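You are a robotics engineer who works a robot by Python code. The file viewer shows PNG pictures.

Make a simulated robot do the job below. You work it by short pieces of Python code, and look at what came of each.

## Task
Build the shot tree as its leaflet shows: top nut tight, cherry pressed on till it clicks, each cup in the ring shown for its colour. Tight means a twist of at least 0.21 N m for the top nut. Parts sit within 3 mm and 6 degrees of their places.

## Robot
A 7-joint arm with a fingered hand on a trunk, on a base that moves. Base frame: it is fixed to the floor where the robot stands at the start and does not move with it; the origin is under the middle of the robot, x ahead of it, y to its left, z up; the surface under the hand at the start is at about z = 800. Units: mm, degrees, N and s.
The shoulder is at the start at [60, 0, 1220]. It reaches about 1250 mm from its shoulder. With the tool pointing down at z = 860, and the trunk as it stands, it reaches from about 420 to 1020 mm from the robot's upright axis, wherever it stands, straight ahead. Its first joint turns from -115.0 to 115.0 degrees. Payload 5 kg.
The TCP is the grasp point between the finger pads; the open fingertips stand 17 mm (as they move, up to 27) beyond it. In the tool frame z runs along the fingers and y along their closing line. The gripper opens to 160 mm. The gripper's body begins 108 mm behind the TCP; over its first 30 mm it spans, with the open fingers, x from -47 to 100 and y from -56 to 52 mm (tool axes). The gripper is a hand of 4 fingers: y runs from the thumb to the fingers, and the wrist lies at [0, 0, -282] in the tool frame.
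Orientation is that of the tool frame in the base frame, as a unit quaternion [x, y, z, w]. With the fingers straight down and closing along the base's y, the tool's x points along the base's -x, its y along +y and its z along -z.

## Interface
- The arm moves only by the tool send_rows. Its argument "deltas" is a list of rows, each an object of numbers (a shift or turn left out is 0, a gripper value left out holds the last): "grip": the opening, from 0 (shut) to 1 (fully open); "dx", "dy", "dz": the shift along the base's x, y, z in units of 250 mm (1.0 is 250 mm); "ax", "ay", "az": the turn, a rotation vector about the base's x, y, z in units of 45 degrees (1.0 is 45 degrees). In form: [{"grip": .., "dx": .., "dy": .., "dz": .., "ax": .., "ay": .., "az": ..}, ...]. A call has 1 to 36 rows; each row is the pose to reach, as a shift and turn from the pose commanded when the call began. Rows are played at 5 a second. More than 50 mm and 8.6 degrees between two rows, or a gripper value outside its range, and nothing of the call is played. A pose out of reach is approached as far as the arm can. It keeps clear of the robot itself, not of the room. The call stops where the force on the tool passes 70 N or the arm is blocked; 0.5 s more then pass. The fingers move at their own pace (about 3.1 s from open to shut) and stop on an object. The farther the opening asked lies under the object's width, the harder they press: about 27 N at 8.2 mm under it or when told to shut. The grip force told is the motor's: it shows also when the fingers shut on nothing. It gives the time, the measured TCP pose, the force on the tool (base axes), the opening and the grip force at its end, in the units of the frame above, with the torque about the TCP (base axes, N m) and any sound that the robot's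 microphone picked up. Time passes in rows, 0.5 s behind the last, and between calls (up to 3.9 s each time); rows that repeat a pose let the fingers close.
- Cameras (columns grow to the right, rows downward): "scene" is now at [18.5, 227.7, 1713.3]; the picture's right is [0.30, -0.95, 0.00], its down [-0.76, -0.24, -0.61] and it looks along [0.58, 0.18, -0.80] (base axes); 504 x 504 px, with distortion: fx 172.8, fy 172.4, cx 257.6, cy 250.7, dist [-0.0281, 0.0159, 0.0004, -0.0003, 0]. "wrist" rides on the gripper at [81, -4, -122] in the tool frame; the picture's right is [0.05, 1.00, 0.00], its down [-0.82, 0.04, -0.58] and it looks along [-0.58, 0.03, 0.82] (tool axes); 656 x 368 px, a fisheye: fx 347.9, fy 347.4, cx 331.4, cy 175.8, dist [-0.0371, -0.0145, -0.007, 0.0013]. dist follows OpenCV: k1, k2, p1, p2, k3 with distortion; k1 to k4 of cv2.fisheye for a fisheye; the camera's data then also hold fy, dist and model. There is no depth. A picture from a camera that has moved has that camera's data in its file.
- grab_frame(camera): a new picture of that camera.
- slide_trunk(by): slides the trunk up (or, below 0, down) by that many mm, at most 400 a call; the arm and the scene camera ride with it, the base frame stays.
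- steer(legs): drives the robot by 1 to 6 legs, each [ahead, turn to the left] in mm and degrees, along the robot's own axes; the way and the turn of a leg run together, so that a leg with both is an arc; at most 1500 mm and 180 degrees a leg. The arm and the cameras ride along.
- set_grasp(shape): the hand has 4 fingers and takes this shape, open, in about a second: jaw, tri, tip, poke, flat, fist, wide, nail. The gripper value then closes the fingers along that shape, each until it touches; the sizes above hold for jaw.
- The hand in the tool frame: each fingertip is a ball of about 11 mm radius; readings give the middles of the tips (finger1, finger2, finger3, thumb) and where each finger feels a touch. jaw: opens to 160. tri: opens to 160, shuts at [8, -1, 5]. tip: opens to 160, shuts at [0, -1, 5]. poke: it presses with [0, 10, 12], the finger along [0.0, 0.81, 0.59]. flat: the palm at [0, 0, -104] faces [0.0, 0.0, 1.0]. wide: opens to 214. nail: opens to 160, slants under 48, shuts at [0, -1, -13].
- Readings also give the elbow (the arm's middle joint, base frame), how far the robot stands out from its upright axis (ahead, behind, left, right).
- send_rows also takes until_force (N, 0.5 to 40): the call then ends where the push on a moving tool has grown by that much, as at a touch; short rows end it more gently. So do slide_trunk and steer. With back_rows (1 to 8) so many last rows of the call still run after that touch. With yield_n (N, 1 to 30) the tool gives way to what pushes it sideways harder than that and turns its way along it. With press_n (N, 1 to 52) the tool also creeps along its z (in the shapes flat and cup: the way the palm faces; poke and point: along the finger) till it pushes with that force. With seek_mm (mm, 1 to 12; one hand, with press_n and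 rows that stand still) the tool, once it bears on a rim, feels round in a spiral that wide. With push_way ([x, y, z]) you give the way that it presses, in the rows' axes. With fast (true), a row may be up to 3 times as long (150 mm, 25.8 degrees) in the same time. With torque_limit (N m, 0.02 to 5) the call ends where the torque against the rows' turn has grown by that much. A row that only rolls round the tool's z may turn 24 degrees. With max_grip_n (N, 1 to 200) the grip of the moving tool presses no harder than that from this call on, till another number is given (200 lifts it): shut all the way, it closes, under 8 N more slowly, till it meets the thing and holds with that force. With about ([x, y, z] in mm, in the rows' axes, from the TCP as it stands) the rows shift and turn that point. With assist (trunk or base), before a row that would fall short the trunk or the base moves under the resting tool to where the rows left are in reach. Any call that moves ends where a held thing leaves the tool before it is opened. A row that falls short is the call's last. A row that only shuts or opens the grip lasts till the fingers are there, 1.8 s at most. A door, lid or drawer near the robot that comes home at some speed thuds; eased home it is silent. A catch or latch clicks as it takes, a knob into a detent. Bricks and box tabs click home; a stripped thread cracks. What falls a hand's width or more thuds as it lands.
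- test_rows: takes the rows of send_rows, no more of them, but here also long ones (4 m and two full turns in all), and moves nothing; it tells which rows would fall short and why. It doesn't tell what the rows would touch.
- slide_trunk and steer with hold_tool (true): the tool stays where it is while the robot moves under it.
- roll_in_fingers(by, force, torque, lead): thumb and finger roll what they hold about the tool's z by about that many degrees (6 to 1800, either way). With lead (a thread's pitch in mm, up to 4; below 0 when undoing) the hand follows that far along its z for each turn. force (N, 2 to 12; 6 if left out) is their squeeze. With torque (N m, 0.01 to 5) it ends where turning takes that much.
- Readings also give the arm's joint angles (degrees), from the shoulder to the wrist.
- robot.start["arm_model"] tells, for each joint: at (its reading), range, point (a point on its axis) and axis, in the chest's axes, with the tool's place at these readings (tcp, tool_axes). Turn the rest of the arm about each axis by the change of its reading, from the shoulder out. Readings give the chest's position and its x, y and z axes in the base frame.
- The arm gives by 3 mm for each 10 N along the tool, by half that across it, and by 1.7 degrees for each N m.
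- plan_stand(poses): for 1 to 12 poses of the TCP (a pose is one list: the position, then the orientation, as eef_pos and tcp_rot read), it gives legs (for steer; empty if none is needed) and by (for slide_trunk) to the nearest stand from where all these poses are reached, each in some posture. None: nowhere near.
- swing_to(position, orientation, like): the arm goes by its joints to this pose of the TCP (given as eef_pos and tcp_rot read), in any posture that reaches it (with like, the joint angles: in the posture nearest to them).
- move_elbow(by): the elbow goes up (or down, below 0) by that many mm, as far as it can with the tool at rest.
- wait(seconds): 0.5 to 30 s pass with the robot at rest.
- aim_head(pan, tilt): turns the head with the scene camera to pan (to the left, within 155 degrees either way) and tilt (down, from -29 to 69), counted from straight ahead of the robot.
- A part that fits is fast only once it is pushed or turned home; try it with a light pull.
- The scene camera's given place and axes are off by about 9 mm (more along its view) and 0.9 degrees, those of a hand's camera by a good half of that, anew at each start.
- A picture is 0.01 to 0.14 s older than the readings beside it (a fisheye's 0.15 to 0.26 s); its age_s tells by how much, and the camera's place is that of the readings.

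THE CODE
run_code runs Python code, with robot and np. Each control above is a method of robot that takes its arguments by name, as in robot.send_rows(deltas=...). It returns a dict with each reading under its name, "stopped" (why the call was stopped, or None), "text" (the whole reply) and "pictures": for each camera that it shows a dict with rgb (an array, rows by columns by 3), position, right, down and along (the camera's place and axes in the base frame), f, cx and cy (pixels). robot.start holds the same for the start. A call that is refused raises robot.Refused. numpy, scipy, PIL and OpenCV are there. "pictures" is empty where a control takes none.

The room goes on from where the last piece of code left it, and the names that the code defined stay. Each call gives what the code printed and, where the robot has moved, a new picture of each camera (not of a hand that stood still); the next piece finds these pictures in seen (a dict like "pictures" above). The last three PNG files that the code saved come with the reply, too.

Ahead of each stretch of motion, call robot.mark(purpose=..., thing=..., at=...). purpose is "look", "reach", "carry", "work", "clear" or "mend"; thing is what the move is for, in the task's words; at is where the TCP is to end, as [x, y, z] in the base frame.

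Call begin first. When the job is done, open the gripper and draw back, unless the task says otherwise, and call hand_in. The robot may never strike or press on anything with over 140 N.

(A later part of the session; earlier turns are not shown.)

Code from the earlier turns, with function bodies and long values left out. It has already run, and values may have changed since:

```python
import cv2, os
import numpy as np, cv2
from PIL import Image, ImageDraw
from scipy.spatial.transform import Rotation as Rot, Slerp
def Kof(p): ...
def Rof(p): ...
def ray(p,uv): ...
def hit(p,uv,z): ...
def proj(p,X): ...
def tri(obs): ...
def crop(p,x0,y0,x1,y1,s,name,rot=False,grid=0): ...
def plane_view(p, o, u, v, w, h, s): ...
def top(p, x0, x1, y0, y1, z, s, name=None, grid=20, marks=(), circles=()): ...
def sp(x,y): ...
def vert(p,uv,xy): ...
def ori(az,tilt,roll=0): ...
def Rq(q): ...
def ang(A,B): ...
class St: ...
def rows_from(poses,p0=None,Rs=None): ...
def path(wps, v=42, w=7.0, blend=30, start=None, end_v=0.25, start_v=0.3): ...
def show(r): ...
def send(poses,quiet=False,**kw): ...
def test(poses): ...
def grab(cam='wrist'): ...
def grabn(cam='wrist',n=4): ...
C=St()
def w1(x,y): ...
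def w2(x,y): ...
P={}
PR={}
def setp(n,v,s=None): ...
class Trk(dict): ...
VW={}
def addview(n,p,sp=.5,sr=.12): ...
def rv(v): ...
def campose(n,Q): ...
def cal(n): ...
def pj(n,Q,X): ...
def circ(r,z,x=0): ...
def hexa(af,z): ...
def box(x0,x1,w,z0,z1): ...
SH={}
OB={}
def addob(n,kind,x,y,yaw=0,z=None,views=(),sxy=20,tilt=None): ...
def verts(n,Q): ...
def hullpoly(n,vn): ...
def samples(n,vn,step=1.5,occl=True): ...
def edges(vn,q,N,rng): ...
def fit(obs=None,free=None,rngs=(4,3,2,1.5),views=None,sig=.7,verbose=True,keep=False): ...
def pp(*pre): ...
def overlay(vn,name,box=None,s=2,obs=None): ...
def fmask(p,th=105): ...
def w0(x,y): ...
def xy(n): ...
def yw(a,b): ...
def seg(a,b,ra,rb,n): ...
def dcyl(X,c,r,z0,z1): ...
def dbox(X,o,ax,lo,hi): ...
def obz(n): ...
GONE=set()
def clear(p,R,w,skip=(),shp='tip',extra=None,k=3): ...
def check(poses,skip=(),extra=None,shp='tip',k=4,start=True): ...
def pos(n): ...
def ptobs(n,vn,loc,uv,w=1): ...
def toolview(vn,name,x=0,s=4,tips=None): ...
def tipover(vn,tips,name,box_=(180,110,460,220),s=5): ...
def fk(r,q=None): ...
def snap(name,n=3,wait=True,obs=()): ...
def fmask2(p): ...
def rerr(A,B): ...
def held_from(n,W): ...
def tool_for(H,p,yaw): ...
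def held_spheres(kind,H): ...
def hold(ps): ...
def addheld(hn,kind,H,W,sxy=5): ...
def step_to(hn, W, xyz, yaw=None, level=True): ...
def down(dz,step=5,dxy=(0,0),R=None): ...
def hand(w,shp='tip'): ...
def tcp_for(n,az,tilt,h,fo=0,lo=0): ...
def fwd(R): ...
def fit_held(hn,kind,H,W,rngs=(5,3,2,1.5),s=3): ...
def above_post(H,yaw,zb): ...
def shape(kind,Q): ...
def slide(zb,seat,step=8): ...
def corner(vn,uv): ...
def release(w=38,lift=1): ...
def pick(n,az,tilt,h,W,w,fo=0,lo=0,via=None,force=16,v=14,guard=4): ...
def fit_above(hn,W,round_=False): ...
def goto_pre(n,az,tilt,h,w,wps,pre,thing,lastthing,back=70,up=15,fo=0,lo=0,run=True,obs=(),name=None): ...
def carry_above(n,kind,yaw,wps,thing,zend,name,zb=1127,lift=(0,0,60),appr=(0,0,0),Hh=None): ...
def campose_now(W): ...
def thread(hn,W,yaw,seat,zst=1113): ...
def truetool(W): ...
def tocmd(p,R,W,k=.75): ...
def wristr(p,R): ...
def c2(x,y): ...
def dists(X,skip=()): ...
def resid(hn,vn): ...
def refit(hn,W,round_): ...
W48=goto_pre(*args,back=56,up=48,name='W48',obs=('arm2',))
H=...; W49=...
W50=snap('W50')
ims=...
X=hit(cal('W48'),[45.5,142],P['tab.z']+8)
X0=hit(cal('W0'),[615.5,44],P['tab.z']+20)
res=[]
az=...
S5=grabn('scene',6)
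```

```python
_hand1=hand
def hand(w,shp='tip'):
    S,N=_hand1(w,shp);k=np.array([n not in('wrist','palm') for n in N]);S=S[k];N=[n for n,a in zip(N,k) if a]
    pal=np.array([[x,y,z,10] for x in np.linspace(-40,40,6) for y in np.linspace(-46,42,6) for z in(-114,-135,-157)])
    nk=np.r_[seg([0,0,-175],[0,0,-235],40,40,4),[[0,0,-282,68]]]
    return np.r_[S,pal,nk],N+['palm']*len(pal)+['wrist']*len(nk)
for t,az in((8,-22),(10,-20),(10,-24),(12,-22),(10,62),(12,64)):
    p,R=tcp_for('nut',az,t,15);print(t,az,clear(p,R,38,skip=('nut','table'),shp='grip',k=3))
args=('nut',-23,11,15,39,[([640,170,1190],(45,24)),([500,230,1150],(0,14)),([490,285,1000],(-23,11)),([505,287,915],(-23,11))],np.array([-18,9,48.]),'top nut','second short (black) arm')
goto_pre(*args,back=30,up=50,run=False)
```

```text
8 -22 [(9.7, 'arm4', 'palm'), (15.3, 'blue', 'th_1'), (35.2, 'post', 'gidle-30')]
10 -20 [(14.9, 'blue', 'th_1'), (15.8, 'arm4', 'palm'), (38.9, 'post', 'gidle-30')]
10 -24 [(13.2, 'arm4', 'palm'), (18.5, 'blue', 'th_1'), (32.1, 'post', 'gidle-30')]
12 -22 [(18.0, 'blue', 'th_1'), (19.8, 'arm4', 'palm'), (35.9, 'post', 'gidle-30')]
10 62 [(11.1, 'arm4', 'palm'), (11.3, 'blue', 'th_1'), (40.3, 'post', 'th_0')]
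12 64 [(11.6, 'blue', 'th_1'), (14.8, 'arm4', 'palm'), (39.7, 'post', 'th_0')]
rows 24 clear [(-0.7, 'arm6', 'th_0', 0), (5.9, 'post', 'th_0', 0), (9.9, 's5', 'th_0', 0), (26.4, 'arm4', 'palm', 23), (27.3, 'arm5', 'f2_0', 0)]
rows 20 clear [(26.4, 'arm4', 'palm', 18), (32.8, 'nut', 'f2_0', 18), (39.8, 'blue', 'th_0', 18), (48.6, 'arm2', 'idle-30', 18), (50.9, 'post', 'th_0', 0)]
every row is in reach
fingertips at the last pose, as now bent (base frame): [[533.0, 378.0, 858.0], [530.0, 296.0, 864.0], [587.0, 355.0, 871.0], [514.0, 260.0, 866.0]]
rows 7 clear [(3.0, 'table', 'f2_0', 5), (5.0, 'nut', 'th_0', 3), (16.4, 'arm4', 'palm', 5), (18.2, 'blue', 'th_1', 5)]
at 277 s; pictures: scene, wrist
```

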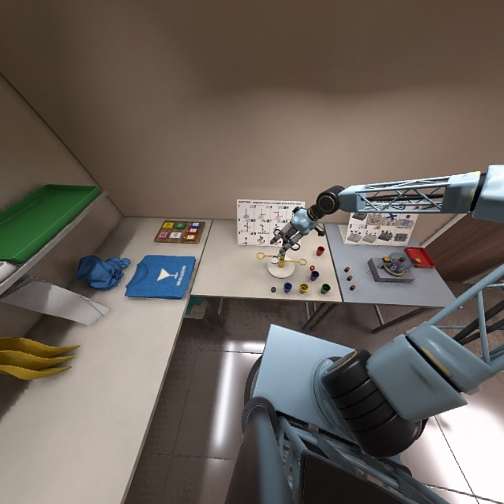

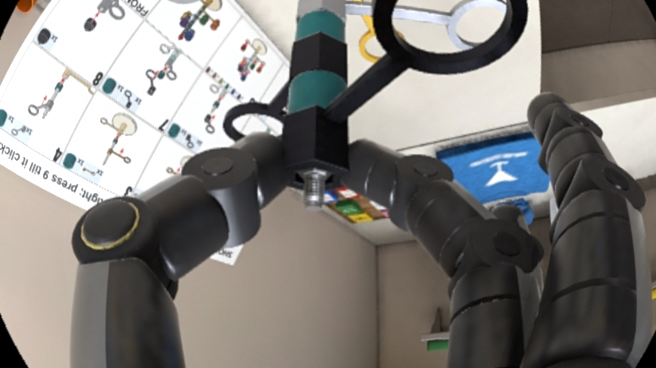

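```python
W51=goto_pre(*args,back=30,up=50,name='W51',obs=('blue',))
pp('nut','peg')
```

```text
rows 24 clear [(-0.7, 'arm6', 'th_0', 0), (5.9, 'post', 'th_0', 0), (9.9, 's5', 'th_0', 0), (26.4, 'arm4', 'palm', 23), (27.3, 'arm5', 'f2_0', 0)]
rows 20 clear [(26.4, 'arm4', 'palm', 18), (32.8, 'nut', 'f2_0', 18), (39.8, 'blue', 'th_0', 18), (48.6, 'arm2', 'idle-30', 18), (50.9, 'post', 'th_0', 0)]
every row is in reach
fingertips at the last pose, as now bent (base frame): [[533.0, 378.0, 858.0], [530.0, 296.0, 864.0], [587.0, 355.0, 871.0], [514.0, 260.0, 866.0]]
rows 7 clear [(3.0, 'table', 'f2_0', 5), (5.0, 'nut', 'th_0', 3), (16.4, 'arm4', 'palm', 5), (18.2, 'blue', 'th_1', 5)]
t 290.8 pos [522.  280.  868.2] cmd [522.3 280.1 869.6] dR 0.22 F [-0.5, 0.0, 0.2] T [0.0, -0.03, 0.02] w 37.7 ff 0.0 stopped None
  q [-36.7, 36.7, 8.0, 136.4, -79.9, 15.2, 55.0] tips [[29.5, 121.3, -11.5], [-0.6, 29.3, 6.0], [-29.3, 123.6, -14.0], [1.2, -31.4, 4.2]]
  > joints allow a turn about the tool's z of: [270.0, -230.0]
blue/W51 0.34 nut/W51 0.31
W51.tx=0.01(0.39) W51.rx=0.01(0.10) W51.ty=-0.12(0.36) W51.ry=0.00(0.10) W51.tz=0.11(0.44) W51.rz=0.06(0.11)
nut.r=14.58(0.11) nut.h=13.46(0.44) nut.x=540.74(0.31) nut.y=269.24(0.37) nut.a=-0.15(4.95) nut.r2=11.34(0.61) nut.h2=17.74(0.64)
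bias [-0.2  0.3 -1.2] [-0.1 -0.   0.1] [424.1, 204.5, 1594.7]
nut.r=14.58(0.11) nut.h=13.46(0.44) nut.x=540.74(0.31) nut.y=269.24(0.37) nut.a=-0.15(4.95) nut.r2=11.34(0.61) nut.h2=17.74(0.64)
peg.r=3.42(0.51) peg.h=24.70(0.61)
at 291 s; pictures: scene, wrist, a.png
```

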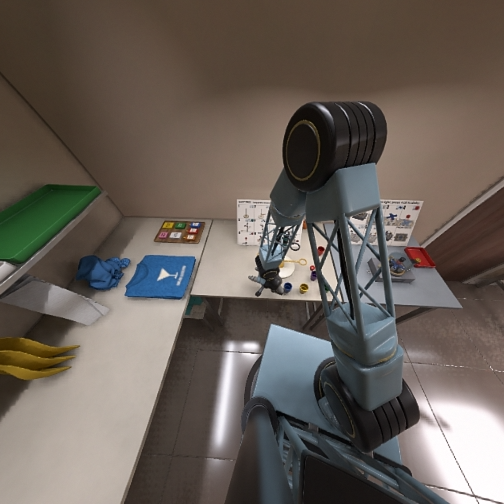

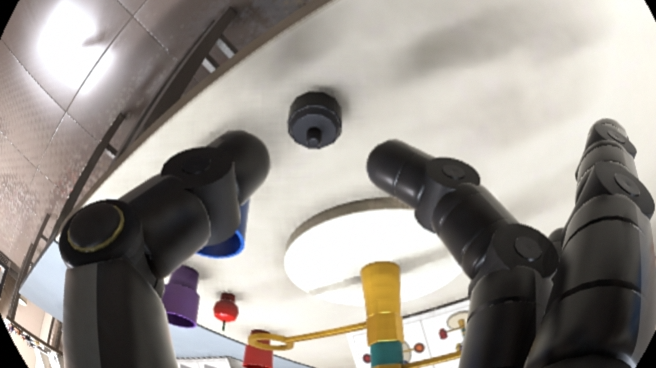

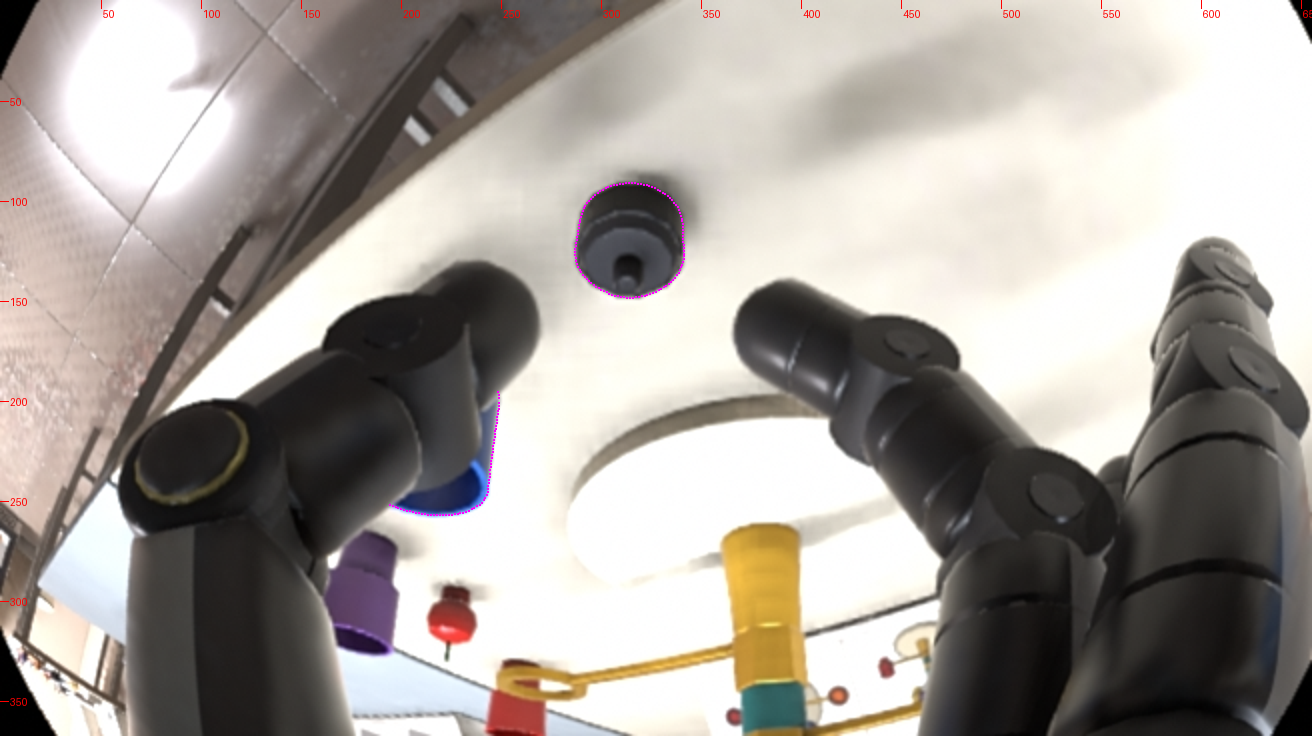

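```python
pg,Rg=tcp_for('nut',-23,11,12);pc,Rc=tocmd(pg,Rg,W51)
pa=path([(pc+[-2,1,16],Rc,40),(pc+[0,0,7],Rc,40)],v=10,blend=5)+[(pc+[0,0,z],Rc,40) for z in(5,3.5,2,.5,-1)]
r=send(pa,until_force=3)
W52=snap('W52',obs=('nut',));show(C.r)
fit(['nut'],views=['W52'],free=lambda k:k.startswith('W52'),rngs=(4,3,2,1.5));print(held_from('nut',W52)[0],truetool(W52)[0])
overlay('W52','a.png',(200,70,440,230),5)
```

```text
t 295.2 pos [540.1 271.5 819.1] cmd [540.1 271.5 819.1] dR 0.00 F [-0.4, 0.4, 1.5] T [-0.02, 0.05, 0.03] w 39.3 ff 0.1 stopped stopped in row 13: the force on the tool changed by as much as was asked; the commanded pose now lies on the row's line, as far along as the tool got
  q [-37.5, 43.2, 4.5, 134.0, -98.2, 13.2, 71.6] tips [[29.5, 121.3, -11.5], [-0.8, 29.9, 6.0], [-29.3, 123.6, -14.0], [-0.7, -32.4, 3.8]]
  > touch: [-, -, -, [8.3, -36.9, 19.2]]
  > joints allow a turn about the tool's z of: [100.0, -310.0]
  > stopped in row 13: the force on the tool changed by as much as was asked; the commanded pose now lies on the row's line, as far along as the tool got
t 295.7 pos [540.  271.5 819.1] cmd [540.1 271.5 819.1] dR 0.00 F [-0.8, -0.1, 1.2] T [-0.06, -0.02, 0.0] w 39.3 ff 0.0 stopped None
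  q [-37.5, 43.2, 4.5, 134.0, -98.2, 13.2, 71.6] tips [[29.5, 121.3, -11.5], [-0.8, 29.9, 6.0], [-29.3, 123.6, -14.0], [-0.7, -32.4, 3.8]]
  > mean force: [-0.06, 0.06, 0.94]
  > touch: [-, -, -, [8.2, -37.7, 18.8]]
nut/W52 0.39
[ 2.5 -2.3 17.9] [540.8 271.7 819.8]
at 296 s; pictures: scene, wrist, a.png
```

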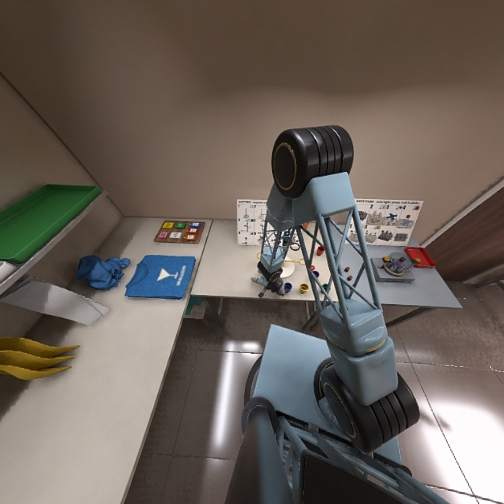

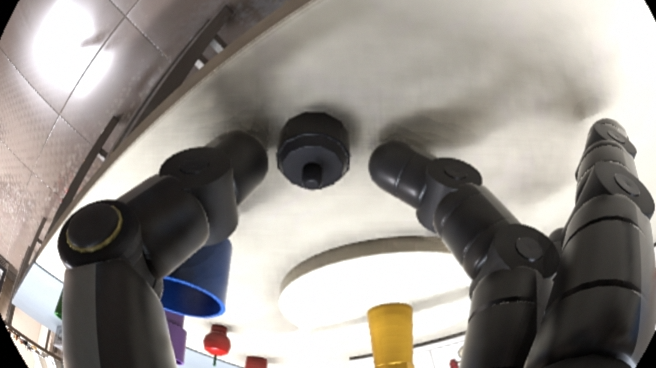

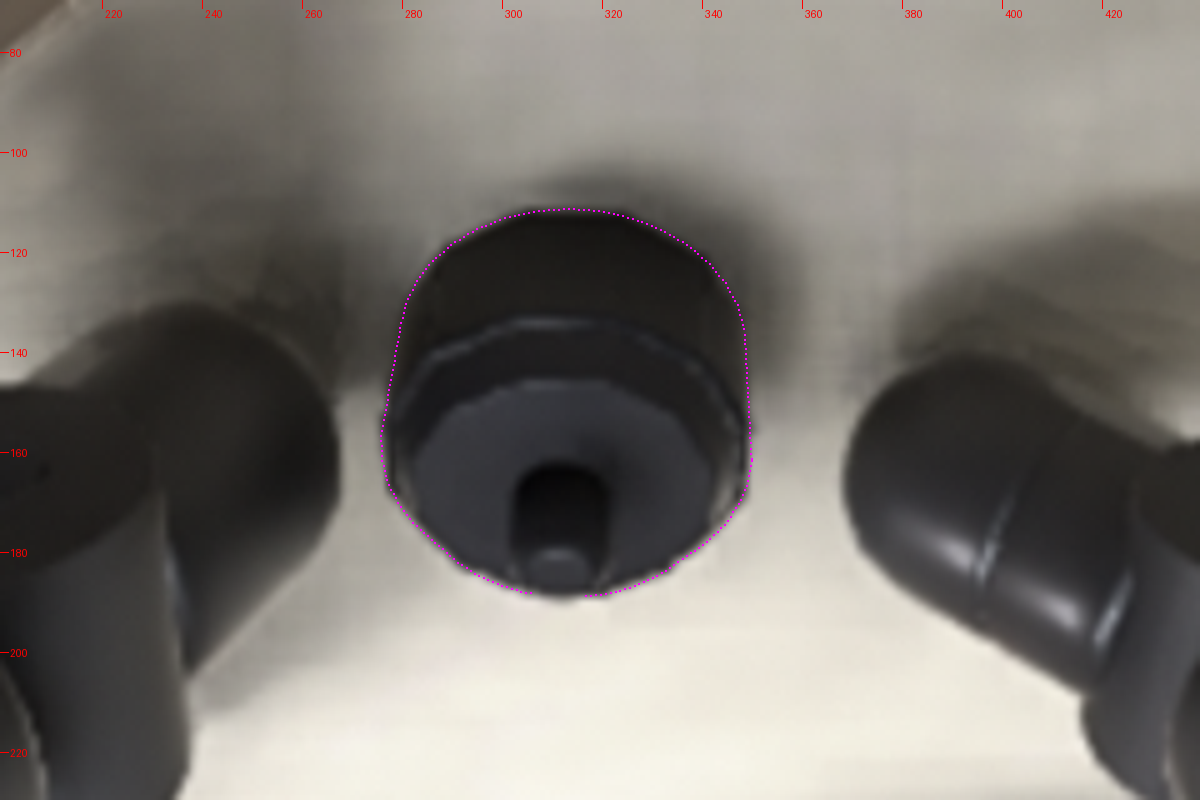

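```python
H=held_from('nut',W52);H=(H[0]*[1,0,1],H[1])
r=send([(C.p+[0,0,.3],C.R,0)]*2,max_grip_n=14);C.g=r['gripper_width']
W53=snap('W53',wait=False,n=2);GONE.add('nut')
pt_,Rt_=above_post(H,P['nut.a']+123,1126);p0=C.p.copy();sl=Slerp([0,1],Rot.from_matrix([C.R,Rt_]))
pa=path([(p0+[-16,8,45],C.R,26),(np.array([503,287,930.]),C.R,26),(np.array([495,280,1080.]),sl([.12]).as_matrix()[0],26),(np.array([600,260,1200.]),sl([.6]).as_matrix()[0],26),(pt_+[-20,0,45],sl([.96]).as_matrix()[0],26),(pt_+[0,0,12],Rt_,26)],blend=50,v=40,end_v=.3)+[(pt_+[0,0,z],Rt_,26) for z in(6,2,0)]
check(pa,extra=held_spheres('nut',H),shp='grip',k=7)
turn=[(*tool_for(H,[706.7,265.2,1113],P['nut.a']+123-a),26) for a in range(20,221,20)]
test(pa[::2]+turn);check(turn,shp='grip',start=False,skip=('post',))
crop(W53,200,70,440,230,5,'a.png')
```

```text
t 297.5 pos [540.  271.4 819. ] cmd [540.1 271.5 819.4] dR 0.20 F [-0.1, 0.0, 0.2] T [-0.03, 0.02, 0.02] w 25.7 ff 13.6 stopped None
  q [-37.4, 43.2, 4.5, 134.0, -98.5, 13.2, 71.9] tips [[30.3, 105.8, -0.6], [-0.2, 22.0, 5.7], [-29.8, 103.9, -0.3], [0.6, -25.5, 4.0]]
  > touch: [-, [1.9, 13.3, 6.4], -, [0.9, -16.6, 5.8]]
  > joints allow a turn about the tool's z of: [100.0, -310.0]
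rows 28 clear [(-2.7, 'table', 'held', 0), (0.3, 'post', 'held', 27), (12.3, 'arm6', 'held', 27), (17.7, 'arm4', 'palm', 0), (20.4, 'blue', 'th_1', 0), (36.3, 's5', 'held', 27), (48.4, 'arm2', 'idle-30', 2)]
every row is in reach
fingertips at the last pose, as now bent (base frame): [[814.0, 238.0, 1127.0], [726.0, 253.0, 1126.0], [783.0, 188.0, 1138.0], [686.0, 277.0, 1127.0]]
rows 11 clear [(10.7, 'arm6', 'f2_0', 4), (33.9, 's5', 'f2_0', 6), (53.2, 'arm5', 'f2_0', 2), (77.5, 's4', 'f2_0', 0)]
at 297 s; pictures: scene, wrist, a.png
```

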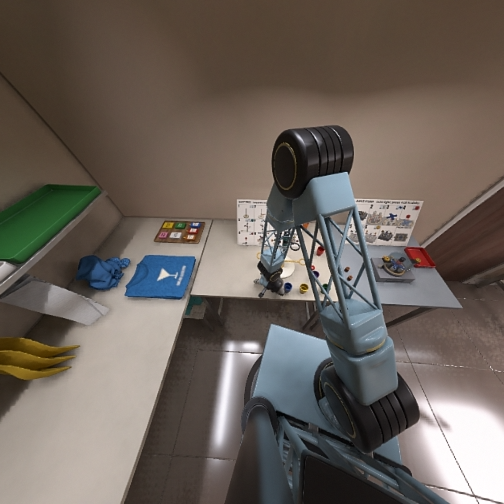

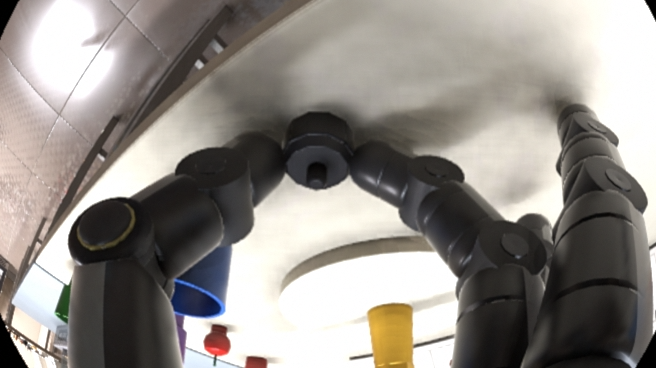

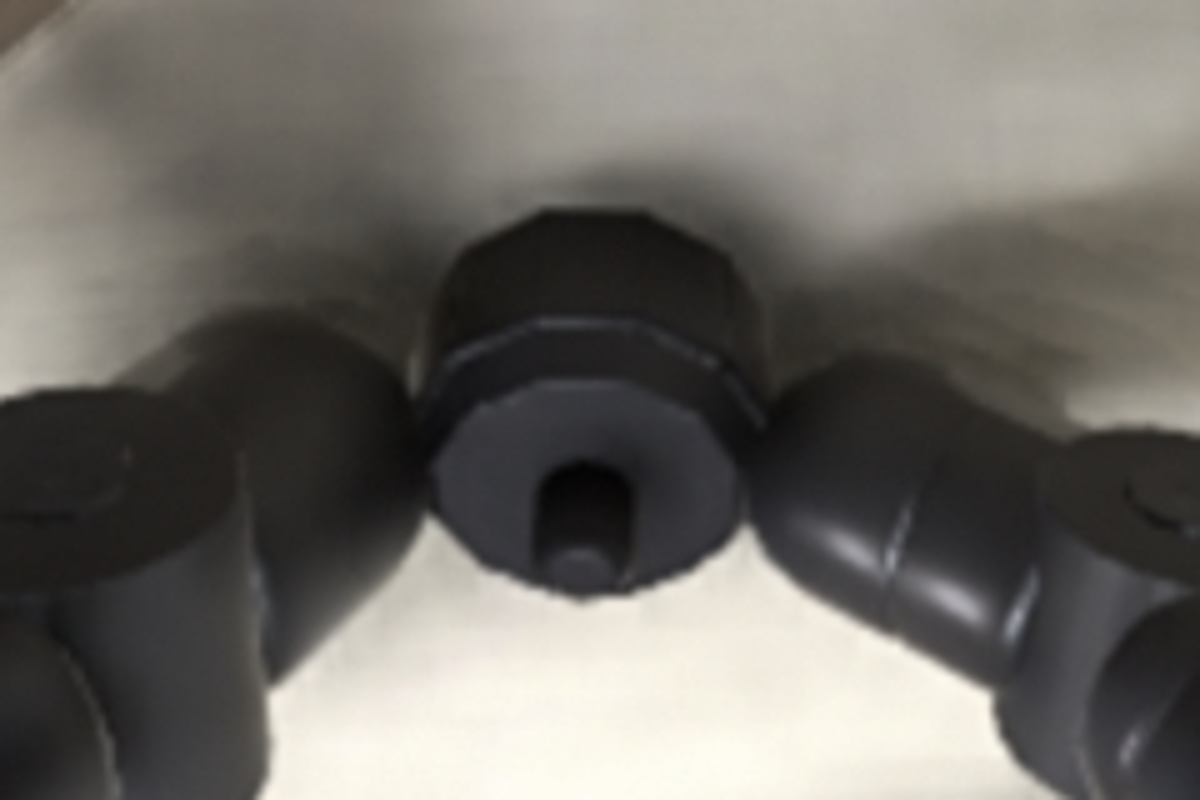

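```python
robot.mark(purpose='carry',thing='top nut onto the stud',at=[float(pt_[0]),float(pt_[1]),1133.])
r=send(hold(pa))
W54=snap('W54',obs=('arm5','arm6'));addheld('h54','nut',H,W54,2);PR['h54.a']=(P['h54.a'],1e-3);PR['h54.u']=(0,2);PR['h54.v']=(0,2)
overlay('W54','a.png',s=2,obs=['h54','arm5','arm6','post'])
W54['rgb0']=W54['rgb'];W54['rgb']=(255*(W54['rgb']/255.)**.55).astype(np.uint8);overlay('W54','b.png',(230,20,410,220),5,obs=['h54','arm6','post']);W54['rgb']=W54['rgb0']
```

```text
t 303.4 pos [ 706.6  263.1 1141.1] cmd [ 705.6  263.4 1142.1] dR 0.57 F [-1.1, 0.2, 0.0] T [0.02, 0.0, -0.02] w 25.6 ff 13.9 stopped None
  q [18.7, 26.8, 49.6, 109.8, -12.5, 49.4, -154.6] tips [[30.0, 95.1, 4.6], [-0.2, 22.0, 5.7], [-29.9, 94.1, 4.1], [0.6, -25.5, 4.0]]
  > touch: [-, [1.6, 14.3, 4.9], -, [-0.7, -15.4, 5.7]]
  > joints allow a turn about the tool's z of: [360.0, -60.0]
at 304 s; pictures: scene, wrist, a.png, b.png
```

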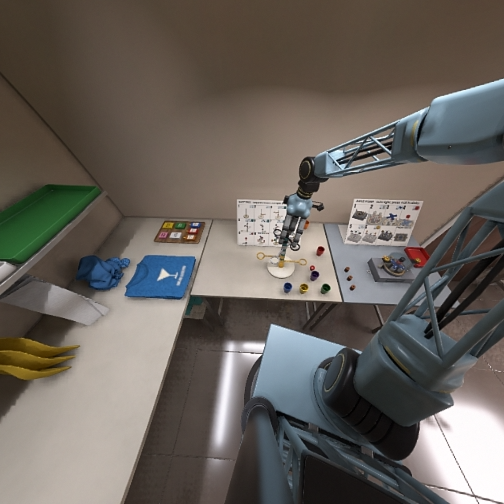

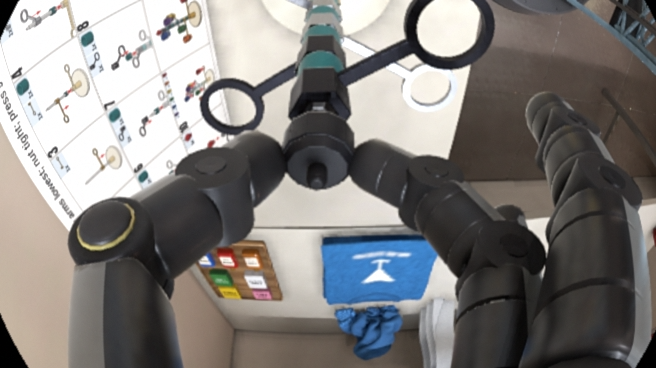

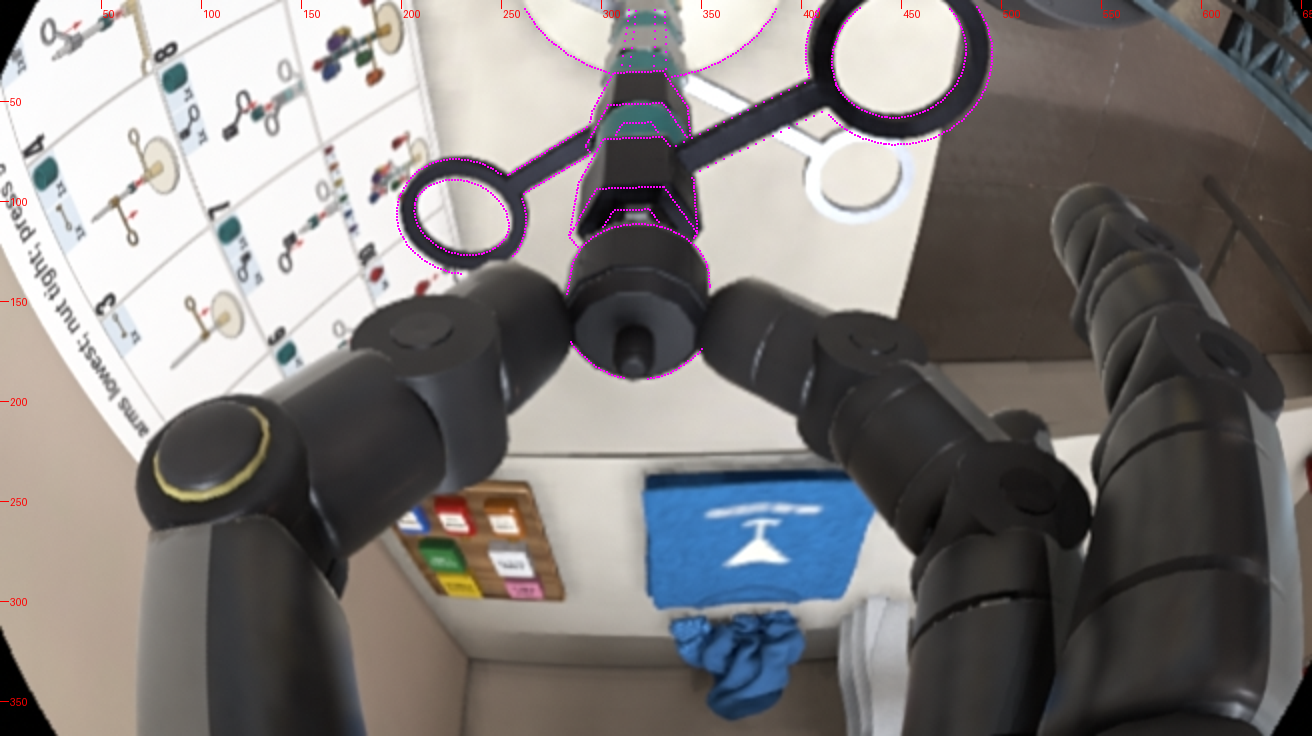

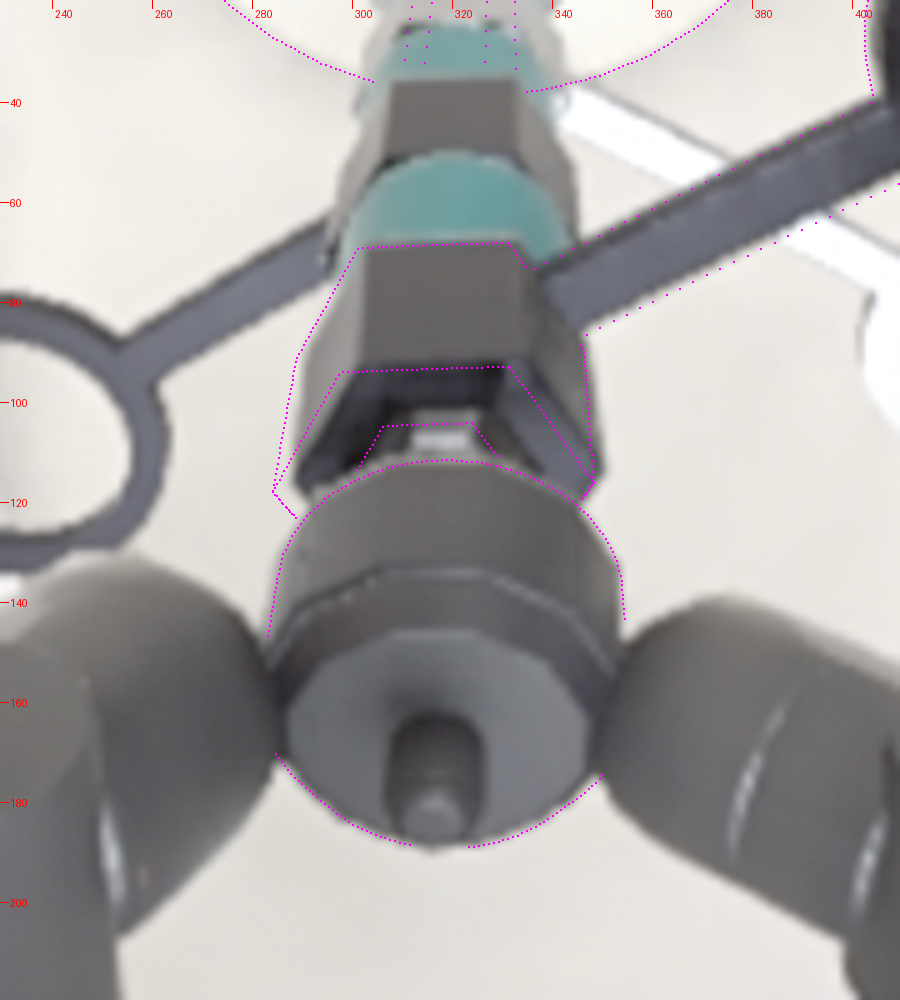

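```python
for i in range(1,7):
    n='arm%d'%i;setp(n+'.x',P['post.x'],.25);setp(n+'.y',P['post.y'],.25);PR[n+'.a']=(PR[n+'.a'][0],2)
OB['arm5']['views']=['W46','W49','W50','W54'];OB['arm6']['views']=['W50','W54'];OB['arm4']['views']=['W50','W54']
fit(['arm4','arm5','arm6','h54'],rngs=(3,2,1.5),free=lambda k:k.split('.')[0] in('arm4','arm5','arm6','h54','W54','W50'))
pp('arm4','arm5','arm6','h54','W54','post');print(held_from('h54',W54)[0],truetool(W54)[0]-W54['cmd'],W54['rd']-W54['cmd'])
W54['rgb']=(255*(W54['rgb0']/255.)**.55).astype(np.uint8);overlay('W54','b.png',(190,0,500,220),4,obs=['h54','arm6','arm5','arm4']);W54['rgb']=W54['rgb0']
```

```text
arm4/W50 0.67 arm4/W54 0.48 arm5/W46 0.62 arm5/W49 0.77 arm5/W50 0.49 arm5/W54 0.43 arm6/W50 0.56 arm6/W54 0.80 h54/W54 0.51
arm4.x=706.77(0.14) arm4.y=264.92(0.20) arm4.a=164.15(0.25) arm4.z=993.18(0.39)
arm5.x=706.81(0.11) arm5.y=265.05(0.14) arm5.a=44.01(0.12) arm5.z=1036.11(0.20)
arm6.x=706.83(0.15) arm6.y=264.96(0.18) arm6.a=-135.37(0.16) arm6.z=1080.85(0.25)
h54.x=706.30(0.22) h54.y=263.47(0.47) h54.z=1123.90(0.48) h54.u=-1.69(1.55) h54.v=0.10(1.43)
W54.tx=-0.24(0.31) W54.rx=0.07(0.08) W54.ty=0.23(0.32) W54.ry=-0.11(0.08) W54.tz=-0.73(0.32) W54.rz=0.19(0.09)
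post.af=13.78(0.06) post.z=298.02(3.00) post.x=706.78(0.22) post.y=264.96(0.24) post.a=-15.69(0.25)
[ 2.6 -0.3 18.1] [ 0.6 -0.9  0.1] [ 1.  -0.1 -0.9]
at 304 s; pictures: b.png
```

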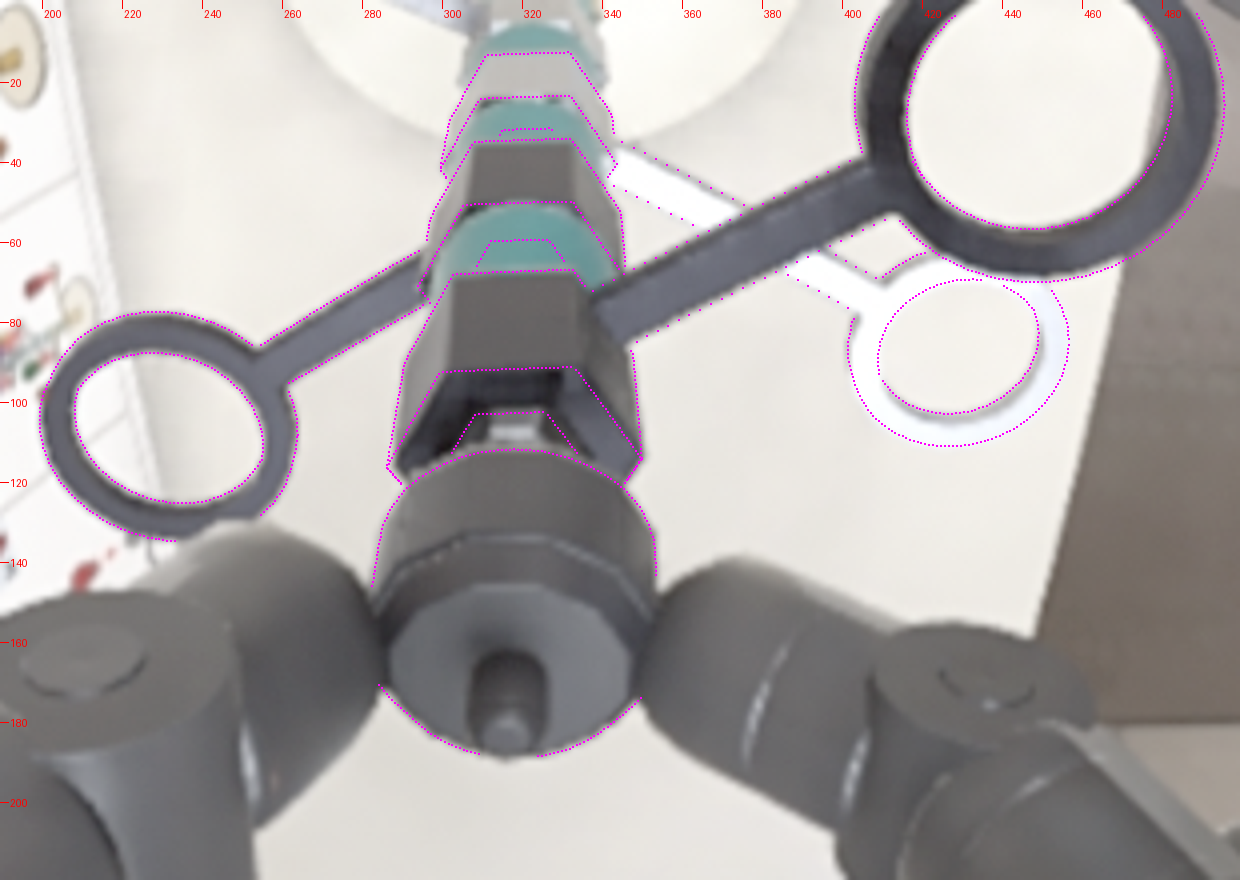

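```python
import inspect
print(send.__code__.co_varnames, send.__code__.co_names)
overlay('W54','a.png',s=2)
pp('h54','post')
print(W54.keys())
H54=held_from('h54',W54);print(H54)
print(step_to('h54',W54,[P['post.x'],P['post.y'],1120]))
print(OB['nut'],OB['cherry'],OB['post'])
```

```text
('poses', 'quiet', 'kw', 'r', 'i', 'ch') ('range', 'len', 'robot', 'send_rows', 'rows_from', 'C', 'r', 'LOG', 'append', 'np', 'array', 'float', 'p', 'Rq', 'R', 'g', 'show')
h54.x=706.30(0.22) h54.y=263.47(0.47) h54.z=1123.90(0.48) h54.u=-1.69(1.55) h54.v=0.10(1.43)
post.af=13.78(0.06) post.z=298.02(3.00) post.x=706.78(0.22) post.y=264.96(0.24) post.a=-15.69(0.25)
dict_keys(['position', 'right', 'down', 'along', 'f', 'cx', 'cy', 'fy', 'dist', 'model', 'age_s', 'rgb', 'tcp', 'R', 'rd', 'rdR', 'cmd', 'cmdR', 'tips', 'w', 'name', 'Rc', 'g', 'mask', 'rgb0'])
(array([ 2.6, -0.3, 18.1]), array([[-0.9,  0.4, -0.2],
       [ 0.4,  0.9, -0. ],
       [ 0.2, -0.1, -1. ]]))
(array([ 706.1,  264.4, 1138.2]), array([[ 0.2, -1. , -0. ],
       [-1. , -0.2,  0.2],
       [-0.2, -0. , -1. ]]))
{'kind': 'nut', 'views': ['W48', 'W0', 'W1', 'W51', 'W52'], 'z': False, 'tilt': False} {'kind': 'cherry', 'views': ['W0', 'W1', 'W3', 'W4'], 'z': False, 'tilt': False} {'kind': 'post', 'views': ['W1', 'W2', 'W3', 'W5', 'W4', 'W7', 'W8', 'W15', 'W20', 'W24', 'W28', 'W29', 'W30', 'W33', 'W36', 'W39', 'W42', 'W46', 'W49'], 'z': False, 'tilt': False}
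at 304 s; pictures: a.png
```

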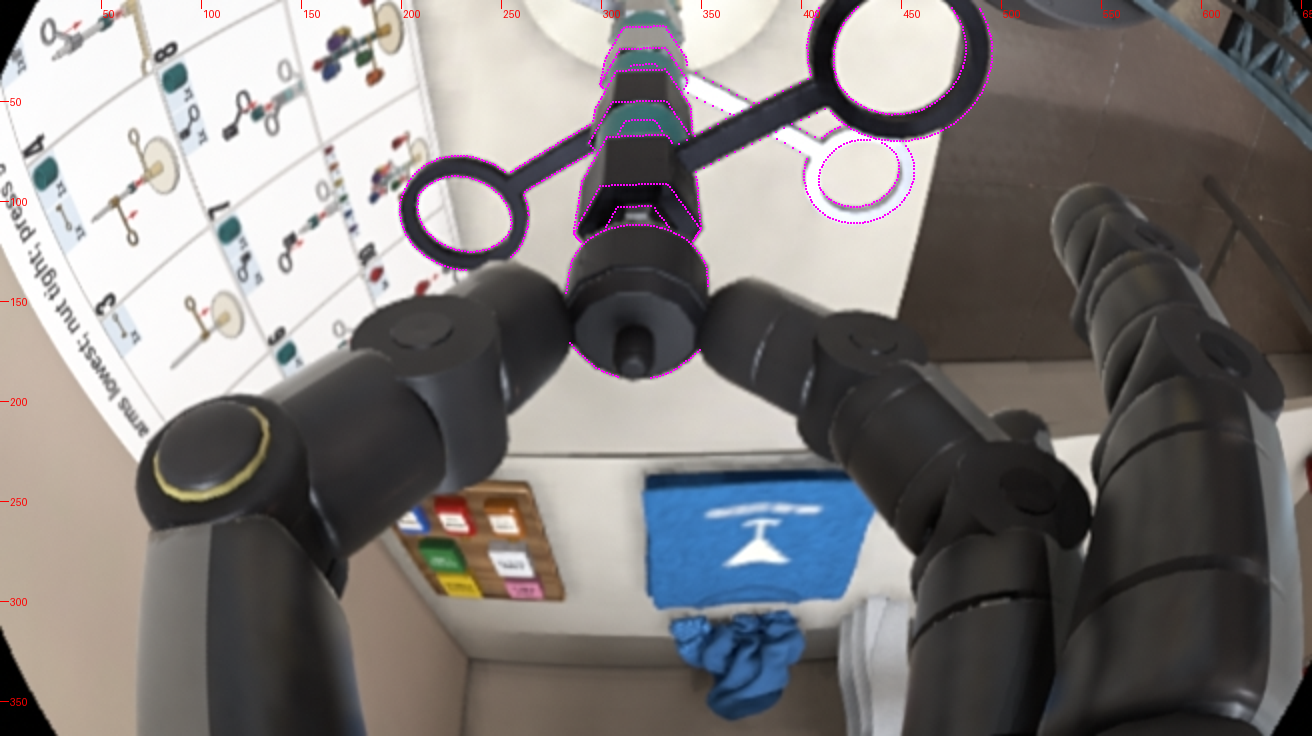

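```python
robot.mark(purpose='carry',thing='top nut onto the stud',at=[706.5,264.8,1133.0])
p1,R1=step_to('h54',W54,[P['post.x'],P['post.y'],1121.5])
ps=[(p1,R1,None)]+[(p1+[0,0,-2.0*(i+1)],R1,None) for i in range(6)]
r=send(ps,until_force=2.5)
print(r['text'])
W55=snap('W55')
print(W55['tcp'],W55['tcp']+W55['R']@H54[0])
```

```text
t 306.1 pos [ 704.7  264.7 1128.8] cmd [ 704.7  264.7 1128.8] dR 0.00 F [-0.5, -0.6, 1.8] T [-0.01, 0.02, -0.01] w 25.2 ff 13.8 stopped stopped in row 7: the force on the tool changed by as much as was asked; the commanded pose now lies on the row's line, as far along as the tool got
  q [19.3, 28.1, 49.9, 110.7, -12.3, 47.1, -155.7] tips [[30.0, 95.1, 4.6], [-0.2, 22.0, 5.7], [-29.9, 94.1, 4.1], [0.6, -25.5, 4.0]]
  > touch: [-, [2.2, 15.4, 4.7], -, [0.2, -15.2, 4.5]]
  > joints allow a turn about the tool's z of: [360.0, -60.0]
  > stopped in row 7: the force on the tool changed by as much as was asked; the commanded pose now lies on the row's line, as far along as the tool got
time: 306.1
eef_pos: [704.7, 264.7, 1128.8]
tcp_rot: [0.763, -0.637, -0.084, -0.071]
wrist_force: [-0.5, -0.6, 1.8]
wrist_torque: [-0.01, 0.02, -0.01]
gripper_width: 25.2
finger_force: 13.8
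shape: tip
fingertips: [[30.0, 95.1, 4.6], [-0.2, 22.0, 5.7], [-29.9, 94.1, 4.1], [0.6, -25.5, 4.0]]
touch: [-, [2.2, 15.4, 4.7], -, [0.2, -15.2, 4.5]]
joint angles: [19.3, 28.1, 49.9, 110.7, -12.3, 47.1, -155.7]
elbow: [421.7, -52.8, 1646.6]
joints allow a turn about the tool's z of: [360.0, -60.0]
trunk travel left (down, up): [-575.0, 415.0]
robot x, y, heading: [104.7, 2.1, 0.3]
stands out: [686.0, 310.0, 350.0, 350.0]
chest position: [102.6, -0.6, 1219.8]
chest axes: [[1.0, 0.0022, 0.0], [-0.0022, 1.0, -0.0001], [0.0, 0.0001, 1.0]]
head pan, tilt: [17.4, 52.7]
stopped in row 7: the force on the tool changed by as much as was asked; the commanded pose now lies on the row's line, as far along as the tool got
[ 707.4  264.6 1129. ] [ 707.4  266.1 1110.7]
at 307 s; pictures: scene, wrist
```

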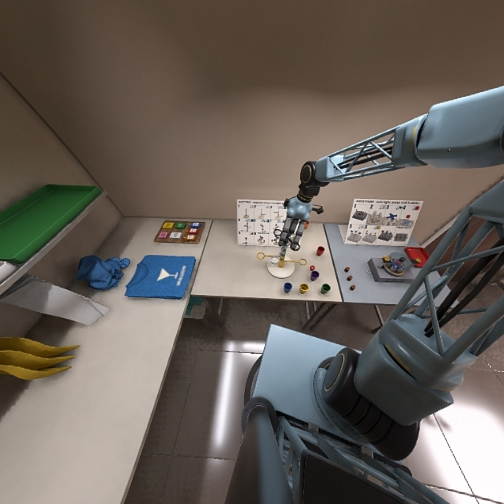

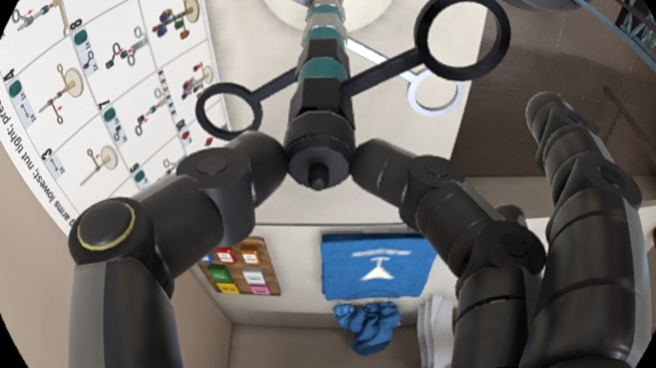

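```python
addheld('h55','nut',H54,W55,3)
fit(rngs=(4,3,2,1.5),views=['W55'])
refit('h55',W55,True)
overlay('W55','a.png',box=(230,20,420,210),s=5)
crop(W55,260,70,380,200,7,'b.png')
pp('h55')
print(truetool(W55))
```

```text
h55/W55 0.48
h55/W55 0.46
depth off pinch line -1.2592922037638221
W55.tx=-0.01(0.49) W55.rx=0.00(0.12) W55.ty=0.00(0.49) W55.ry=-0.00(0.12) W55.tz=0.06(0.49) W55.rz=0.00(0.12)
h55.x=707.32(0.60) h55.y=265.10(0.72) h55.a=122.40(4.66) h55.z=1111.81(0.63) h55.u=1.22(2.30) h55.v=-0.01(1.81)
offset to post [-0.6 -0.2]
h55.x=707.32(0.60) h55.y=265.10(0.72) h55.a=122.40(4.66) h55.z=1111.81(0.63) h55.u=1.22(2.30) h55.v=-0.01(1.81)
(array([ 707.4,  264.6, 1129. ]), array([[ 0.2, -1. , -0. ],
       [-1. , -0.2,  0.2],
       [-0.2, -0. , -1. ]]))
at 307 s; pictures: a.png, b.png
```

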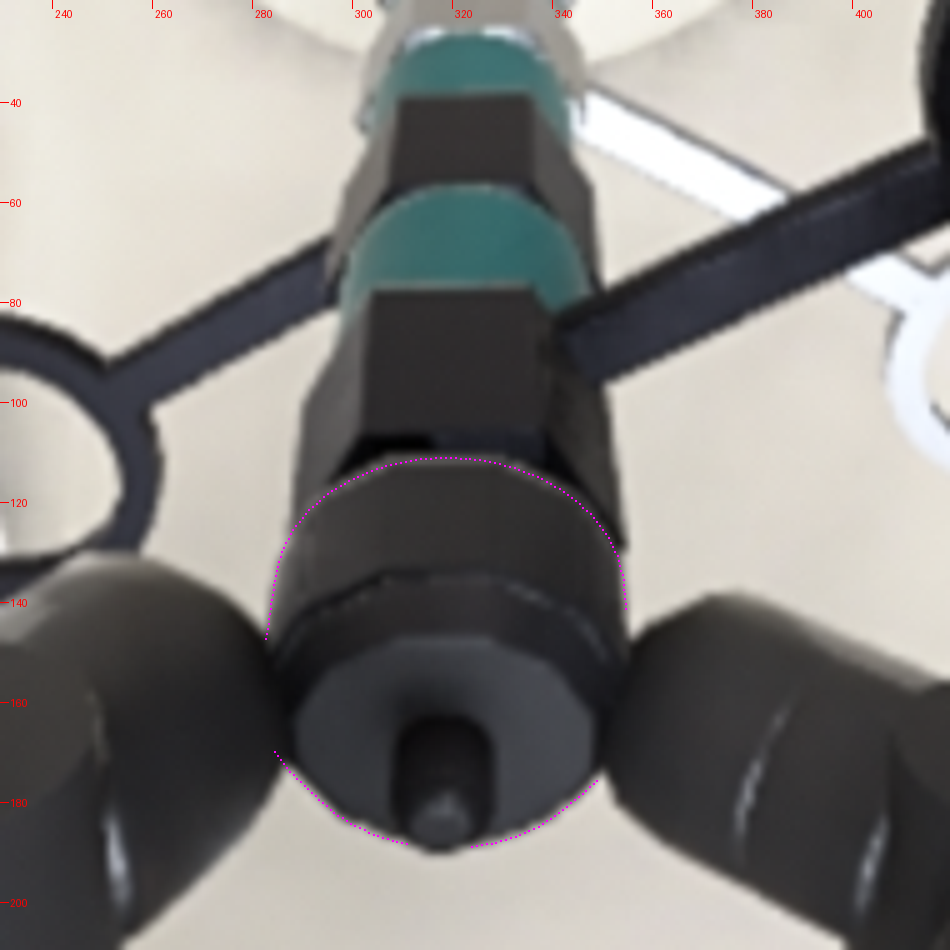

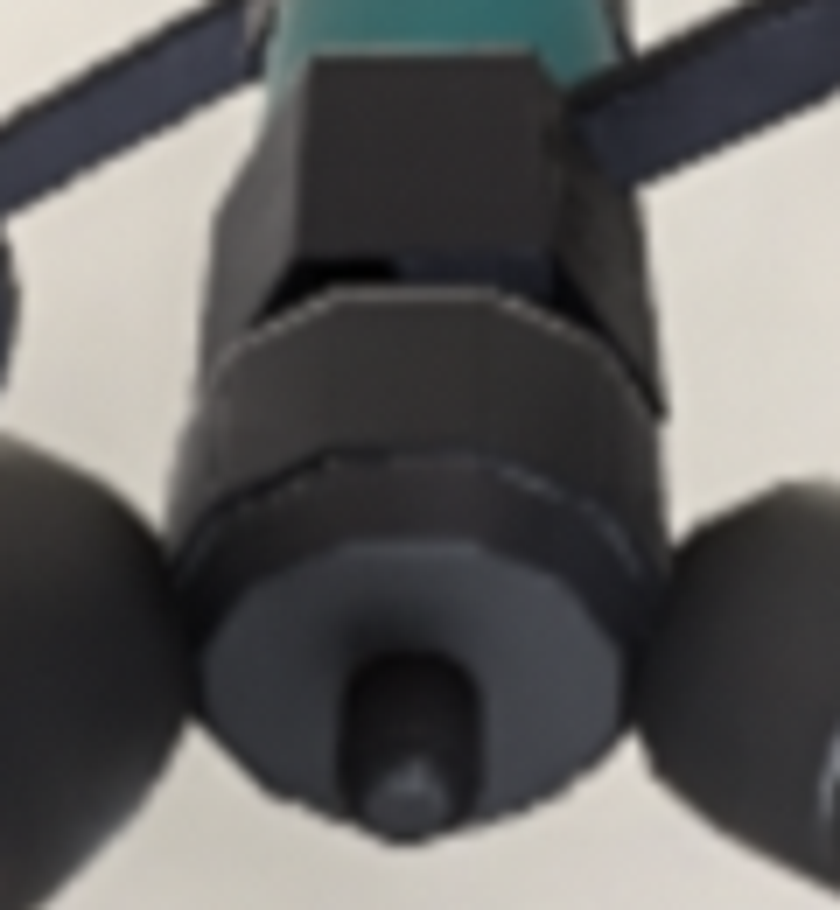

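```python
print(W55['rd'],C.p)
def turn_rows(ang,c_off,step=8.0,dz=0):
    n=int(np.ceil(abs(ang)/step));c=C.p+np.array(c_off,float);out=[]
    for i in range(n):
        D=rv([0,0,ang*(i+1)/n]);out.append((c+D@(C.p-c)+[0,0,dz*(i+1)/n],D@C.R,None))
    return out
coff=np.array([0,0.6,0.])
ps=turn_rows(-200,coff)
test(ps)
check([(p,R,25.) for p,R,g in ps],skip=('post',),shp='grip')
robot.mark(purpose='work',thing='top nut, start the thread',at=[float(x) for x in ps[-1][0]])
R0=C.R.copy()
r=send(ps[:11],press_n=3,push_way=[0,0,-1],torque_limit=0.2)
coff=C.R@R0.T@coff
```

```text
[ 704.7  264.5 1128.8] [ 704.7  264.7 1128.8]
would fall short: row 23, 24, 25 (row 23: joint 6, 7 at its end (1 is at the shoulder); short by 1.0 mm and 109.0 degrees; another posture of the arm reaches the last pose; with assist the robot looks for a place from which the rows are in reach)
fingertips at the last pose, as now bent (base frame): [[805.0, 276.0, 1117.0], [728.0, 260.0, 1123.0], [794.0, 219.0, 1131.0], [682.0, 269.0, 1125.0]]
rows 25 clear [(8.1, 'arm6', 'f2_0', 22), (31.2, 's5', 'f2_0', 19), (51.6, 'arm5', 'f2_0', 18), (75.0, 's4', 'f2_0', 19)]
t 309.3 pos [ 704.9  264.4 1128.3] cmd [ 704.9  264.4 1128.3] dR 0.00 F [-1.5, 0.5, 3.3] T [-0.02, 0.0, 0.03] w 25.2 ff 13.9 stopped None
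  q [-10.0, 16.9, 20.1, 117.4, -16.4, 35.4, -60.6] tips [[30.0, 95.1, 4.6], [-0.2, 22.0, 5.7], [-29.9, 94.1, 4.1], [0.5, -24.3, 2.2]]
  > touch: [-, [1.7, 15.3, 6.4], -, [-1.1, -15.3, 5.0]]
  > joints allow a turn about the tool's z of: [300.0, -150.0]
at 309 s; pictures: scene, wrist
```

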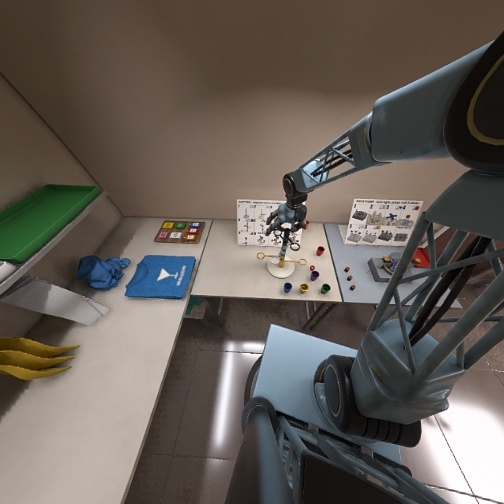

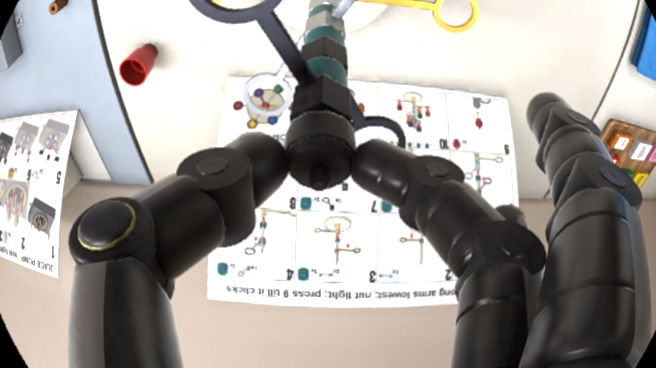

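```python
W56=snap('W56')
H55=held_from('h55',W55)
addheld('h56','nut',H55,W56,3)
for n in ['arm6','arm5','s5','s4']: print(n,OB[n]['views'])
overlay('W56','a.png',box=(200,0,440,210),s=4,obs=['h56','arm6','arm5','s5','s4','arm4'])
refit('h56',W56,True)
overlay('W56','b.png',box=(200,0,440,210),s=4,obs=['h56'])
print(W56['tcp'],W56['rd'],C.p,truetool(W56))
```

```text
arm6 ['W50', 'W54']
arm5 ['W46', 'W49', 'W50', 'W54']
s5 []
s4 []
h56/W56 0.56
depth off pinch line -1.8531207216009389
W56.tx=-0.01(0.49) W56.rx=-0.00(0.12) W56.ty=0.01(0.49) W56.ry=-0.00(0.12) W56.tz=0.04(0.49) W56.rz=-0.00(0.12)
h56.x=707.18(0.76) h56.y=265.17(0.60) h56.a=36.52(4.99) h56.z=1112.02(0.65) h56.u=0.28(1.75) h56.v=-0.25(2.27)
offset to post [-0.5 -0.2]
[ 707.   264.7 1129. ] [ 704.8  264.4 1128.3] [ 704.9  264.4 1128.3] (array([ 707.1,  264.7, 1129. ]), array([[-1. , -0.2,  0.2],
       [-0.2,  1. ,  0. ],
       [-0.2,  0. , -1. ]]))
at 310 s; pictures: scene, wrist, a.png, b.png
```

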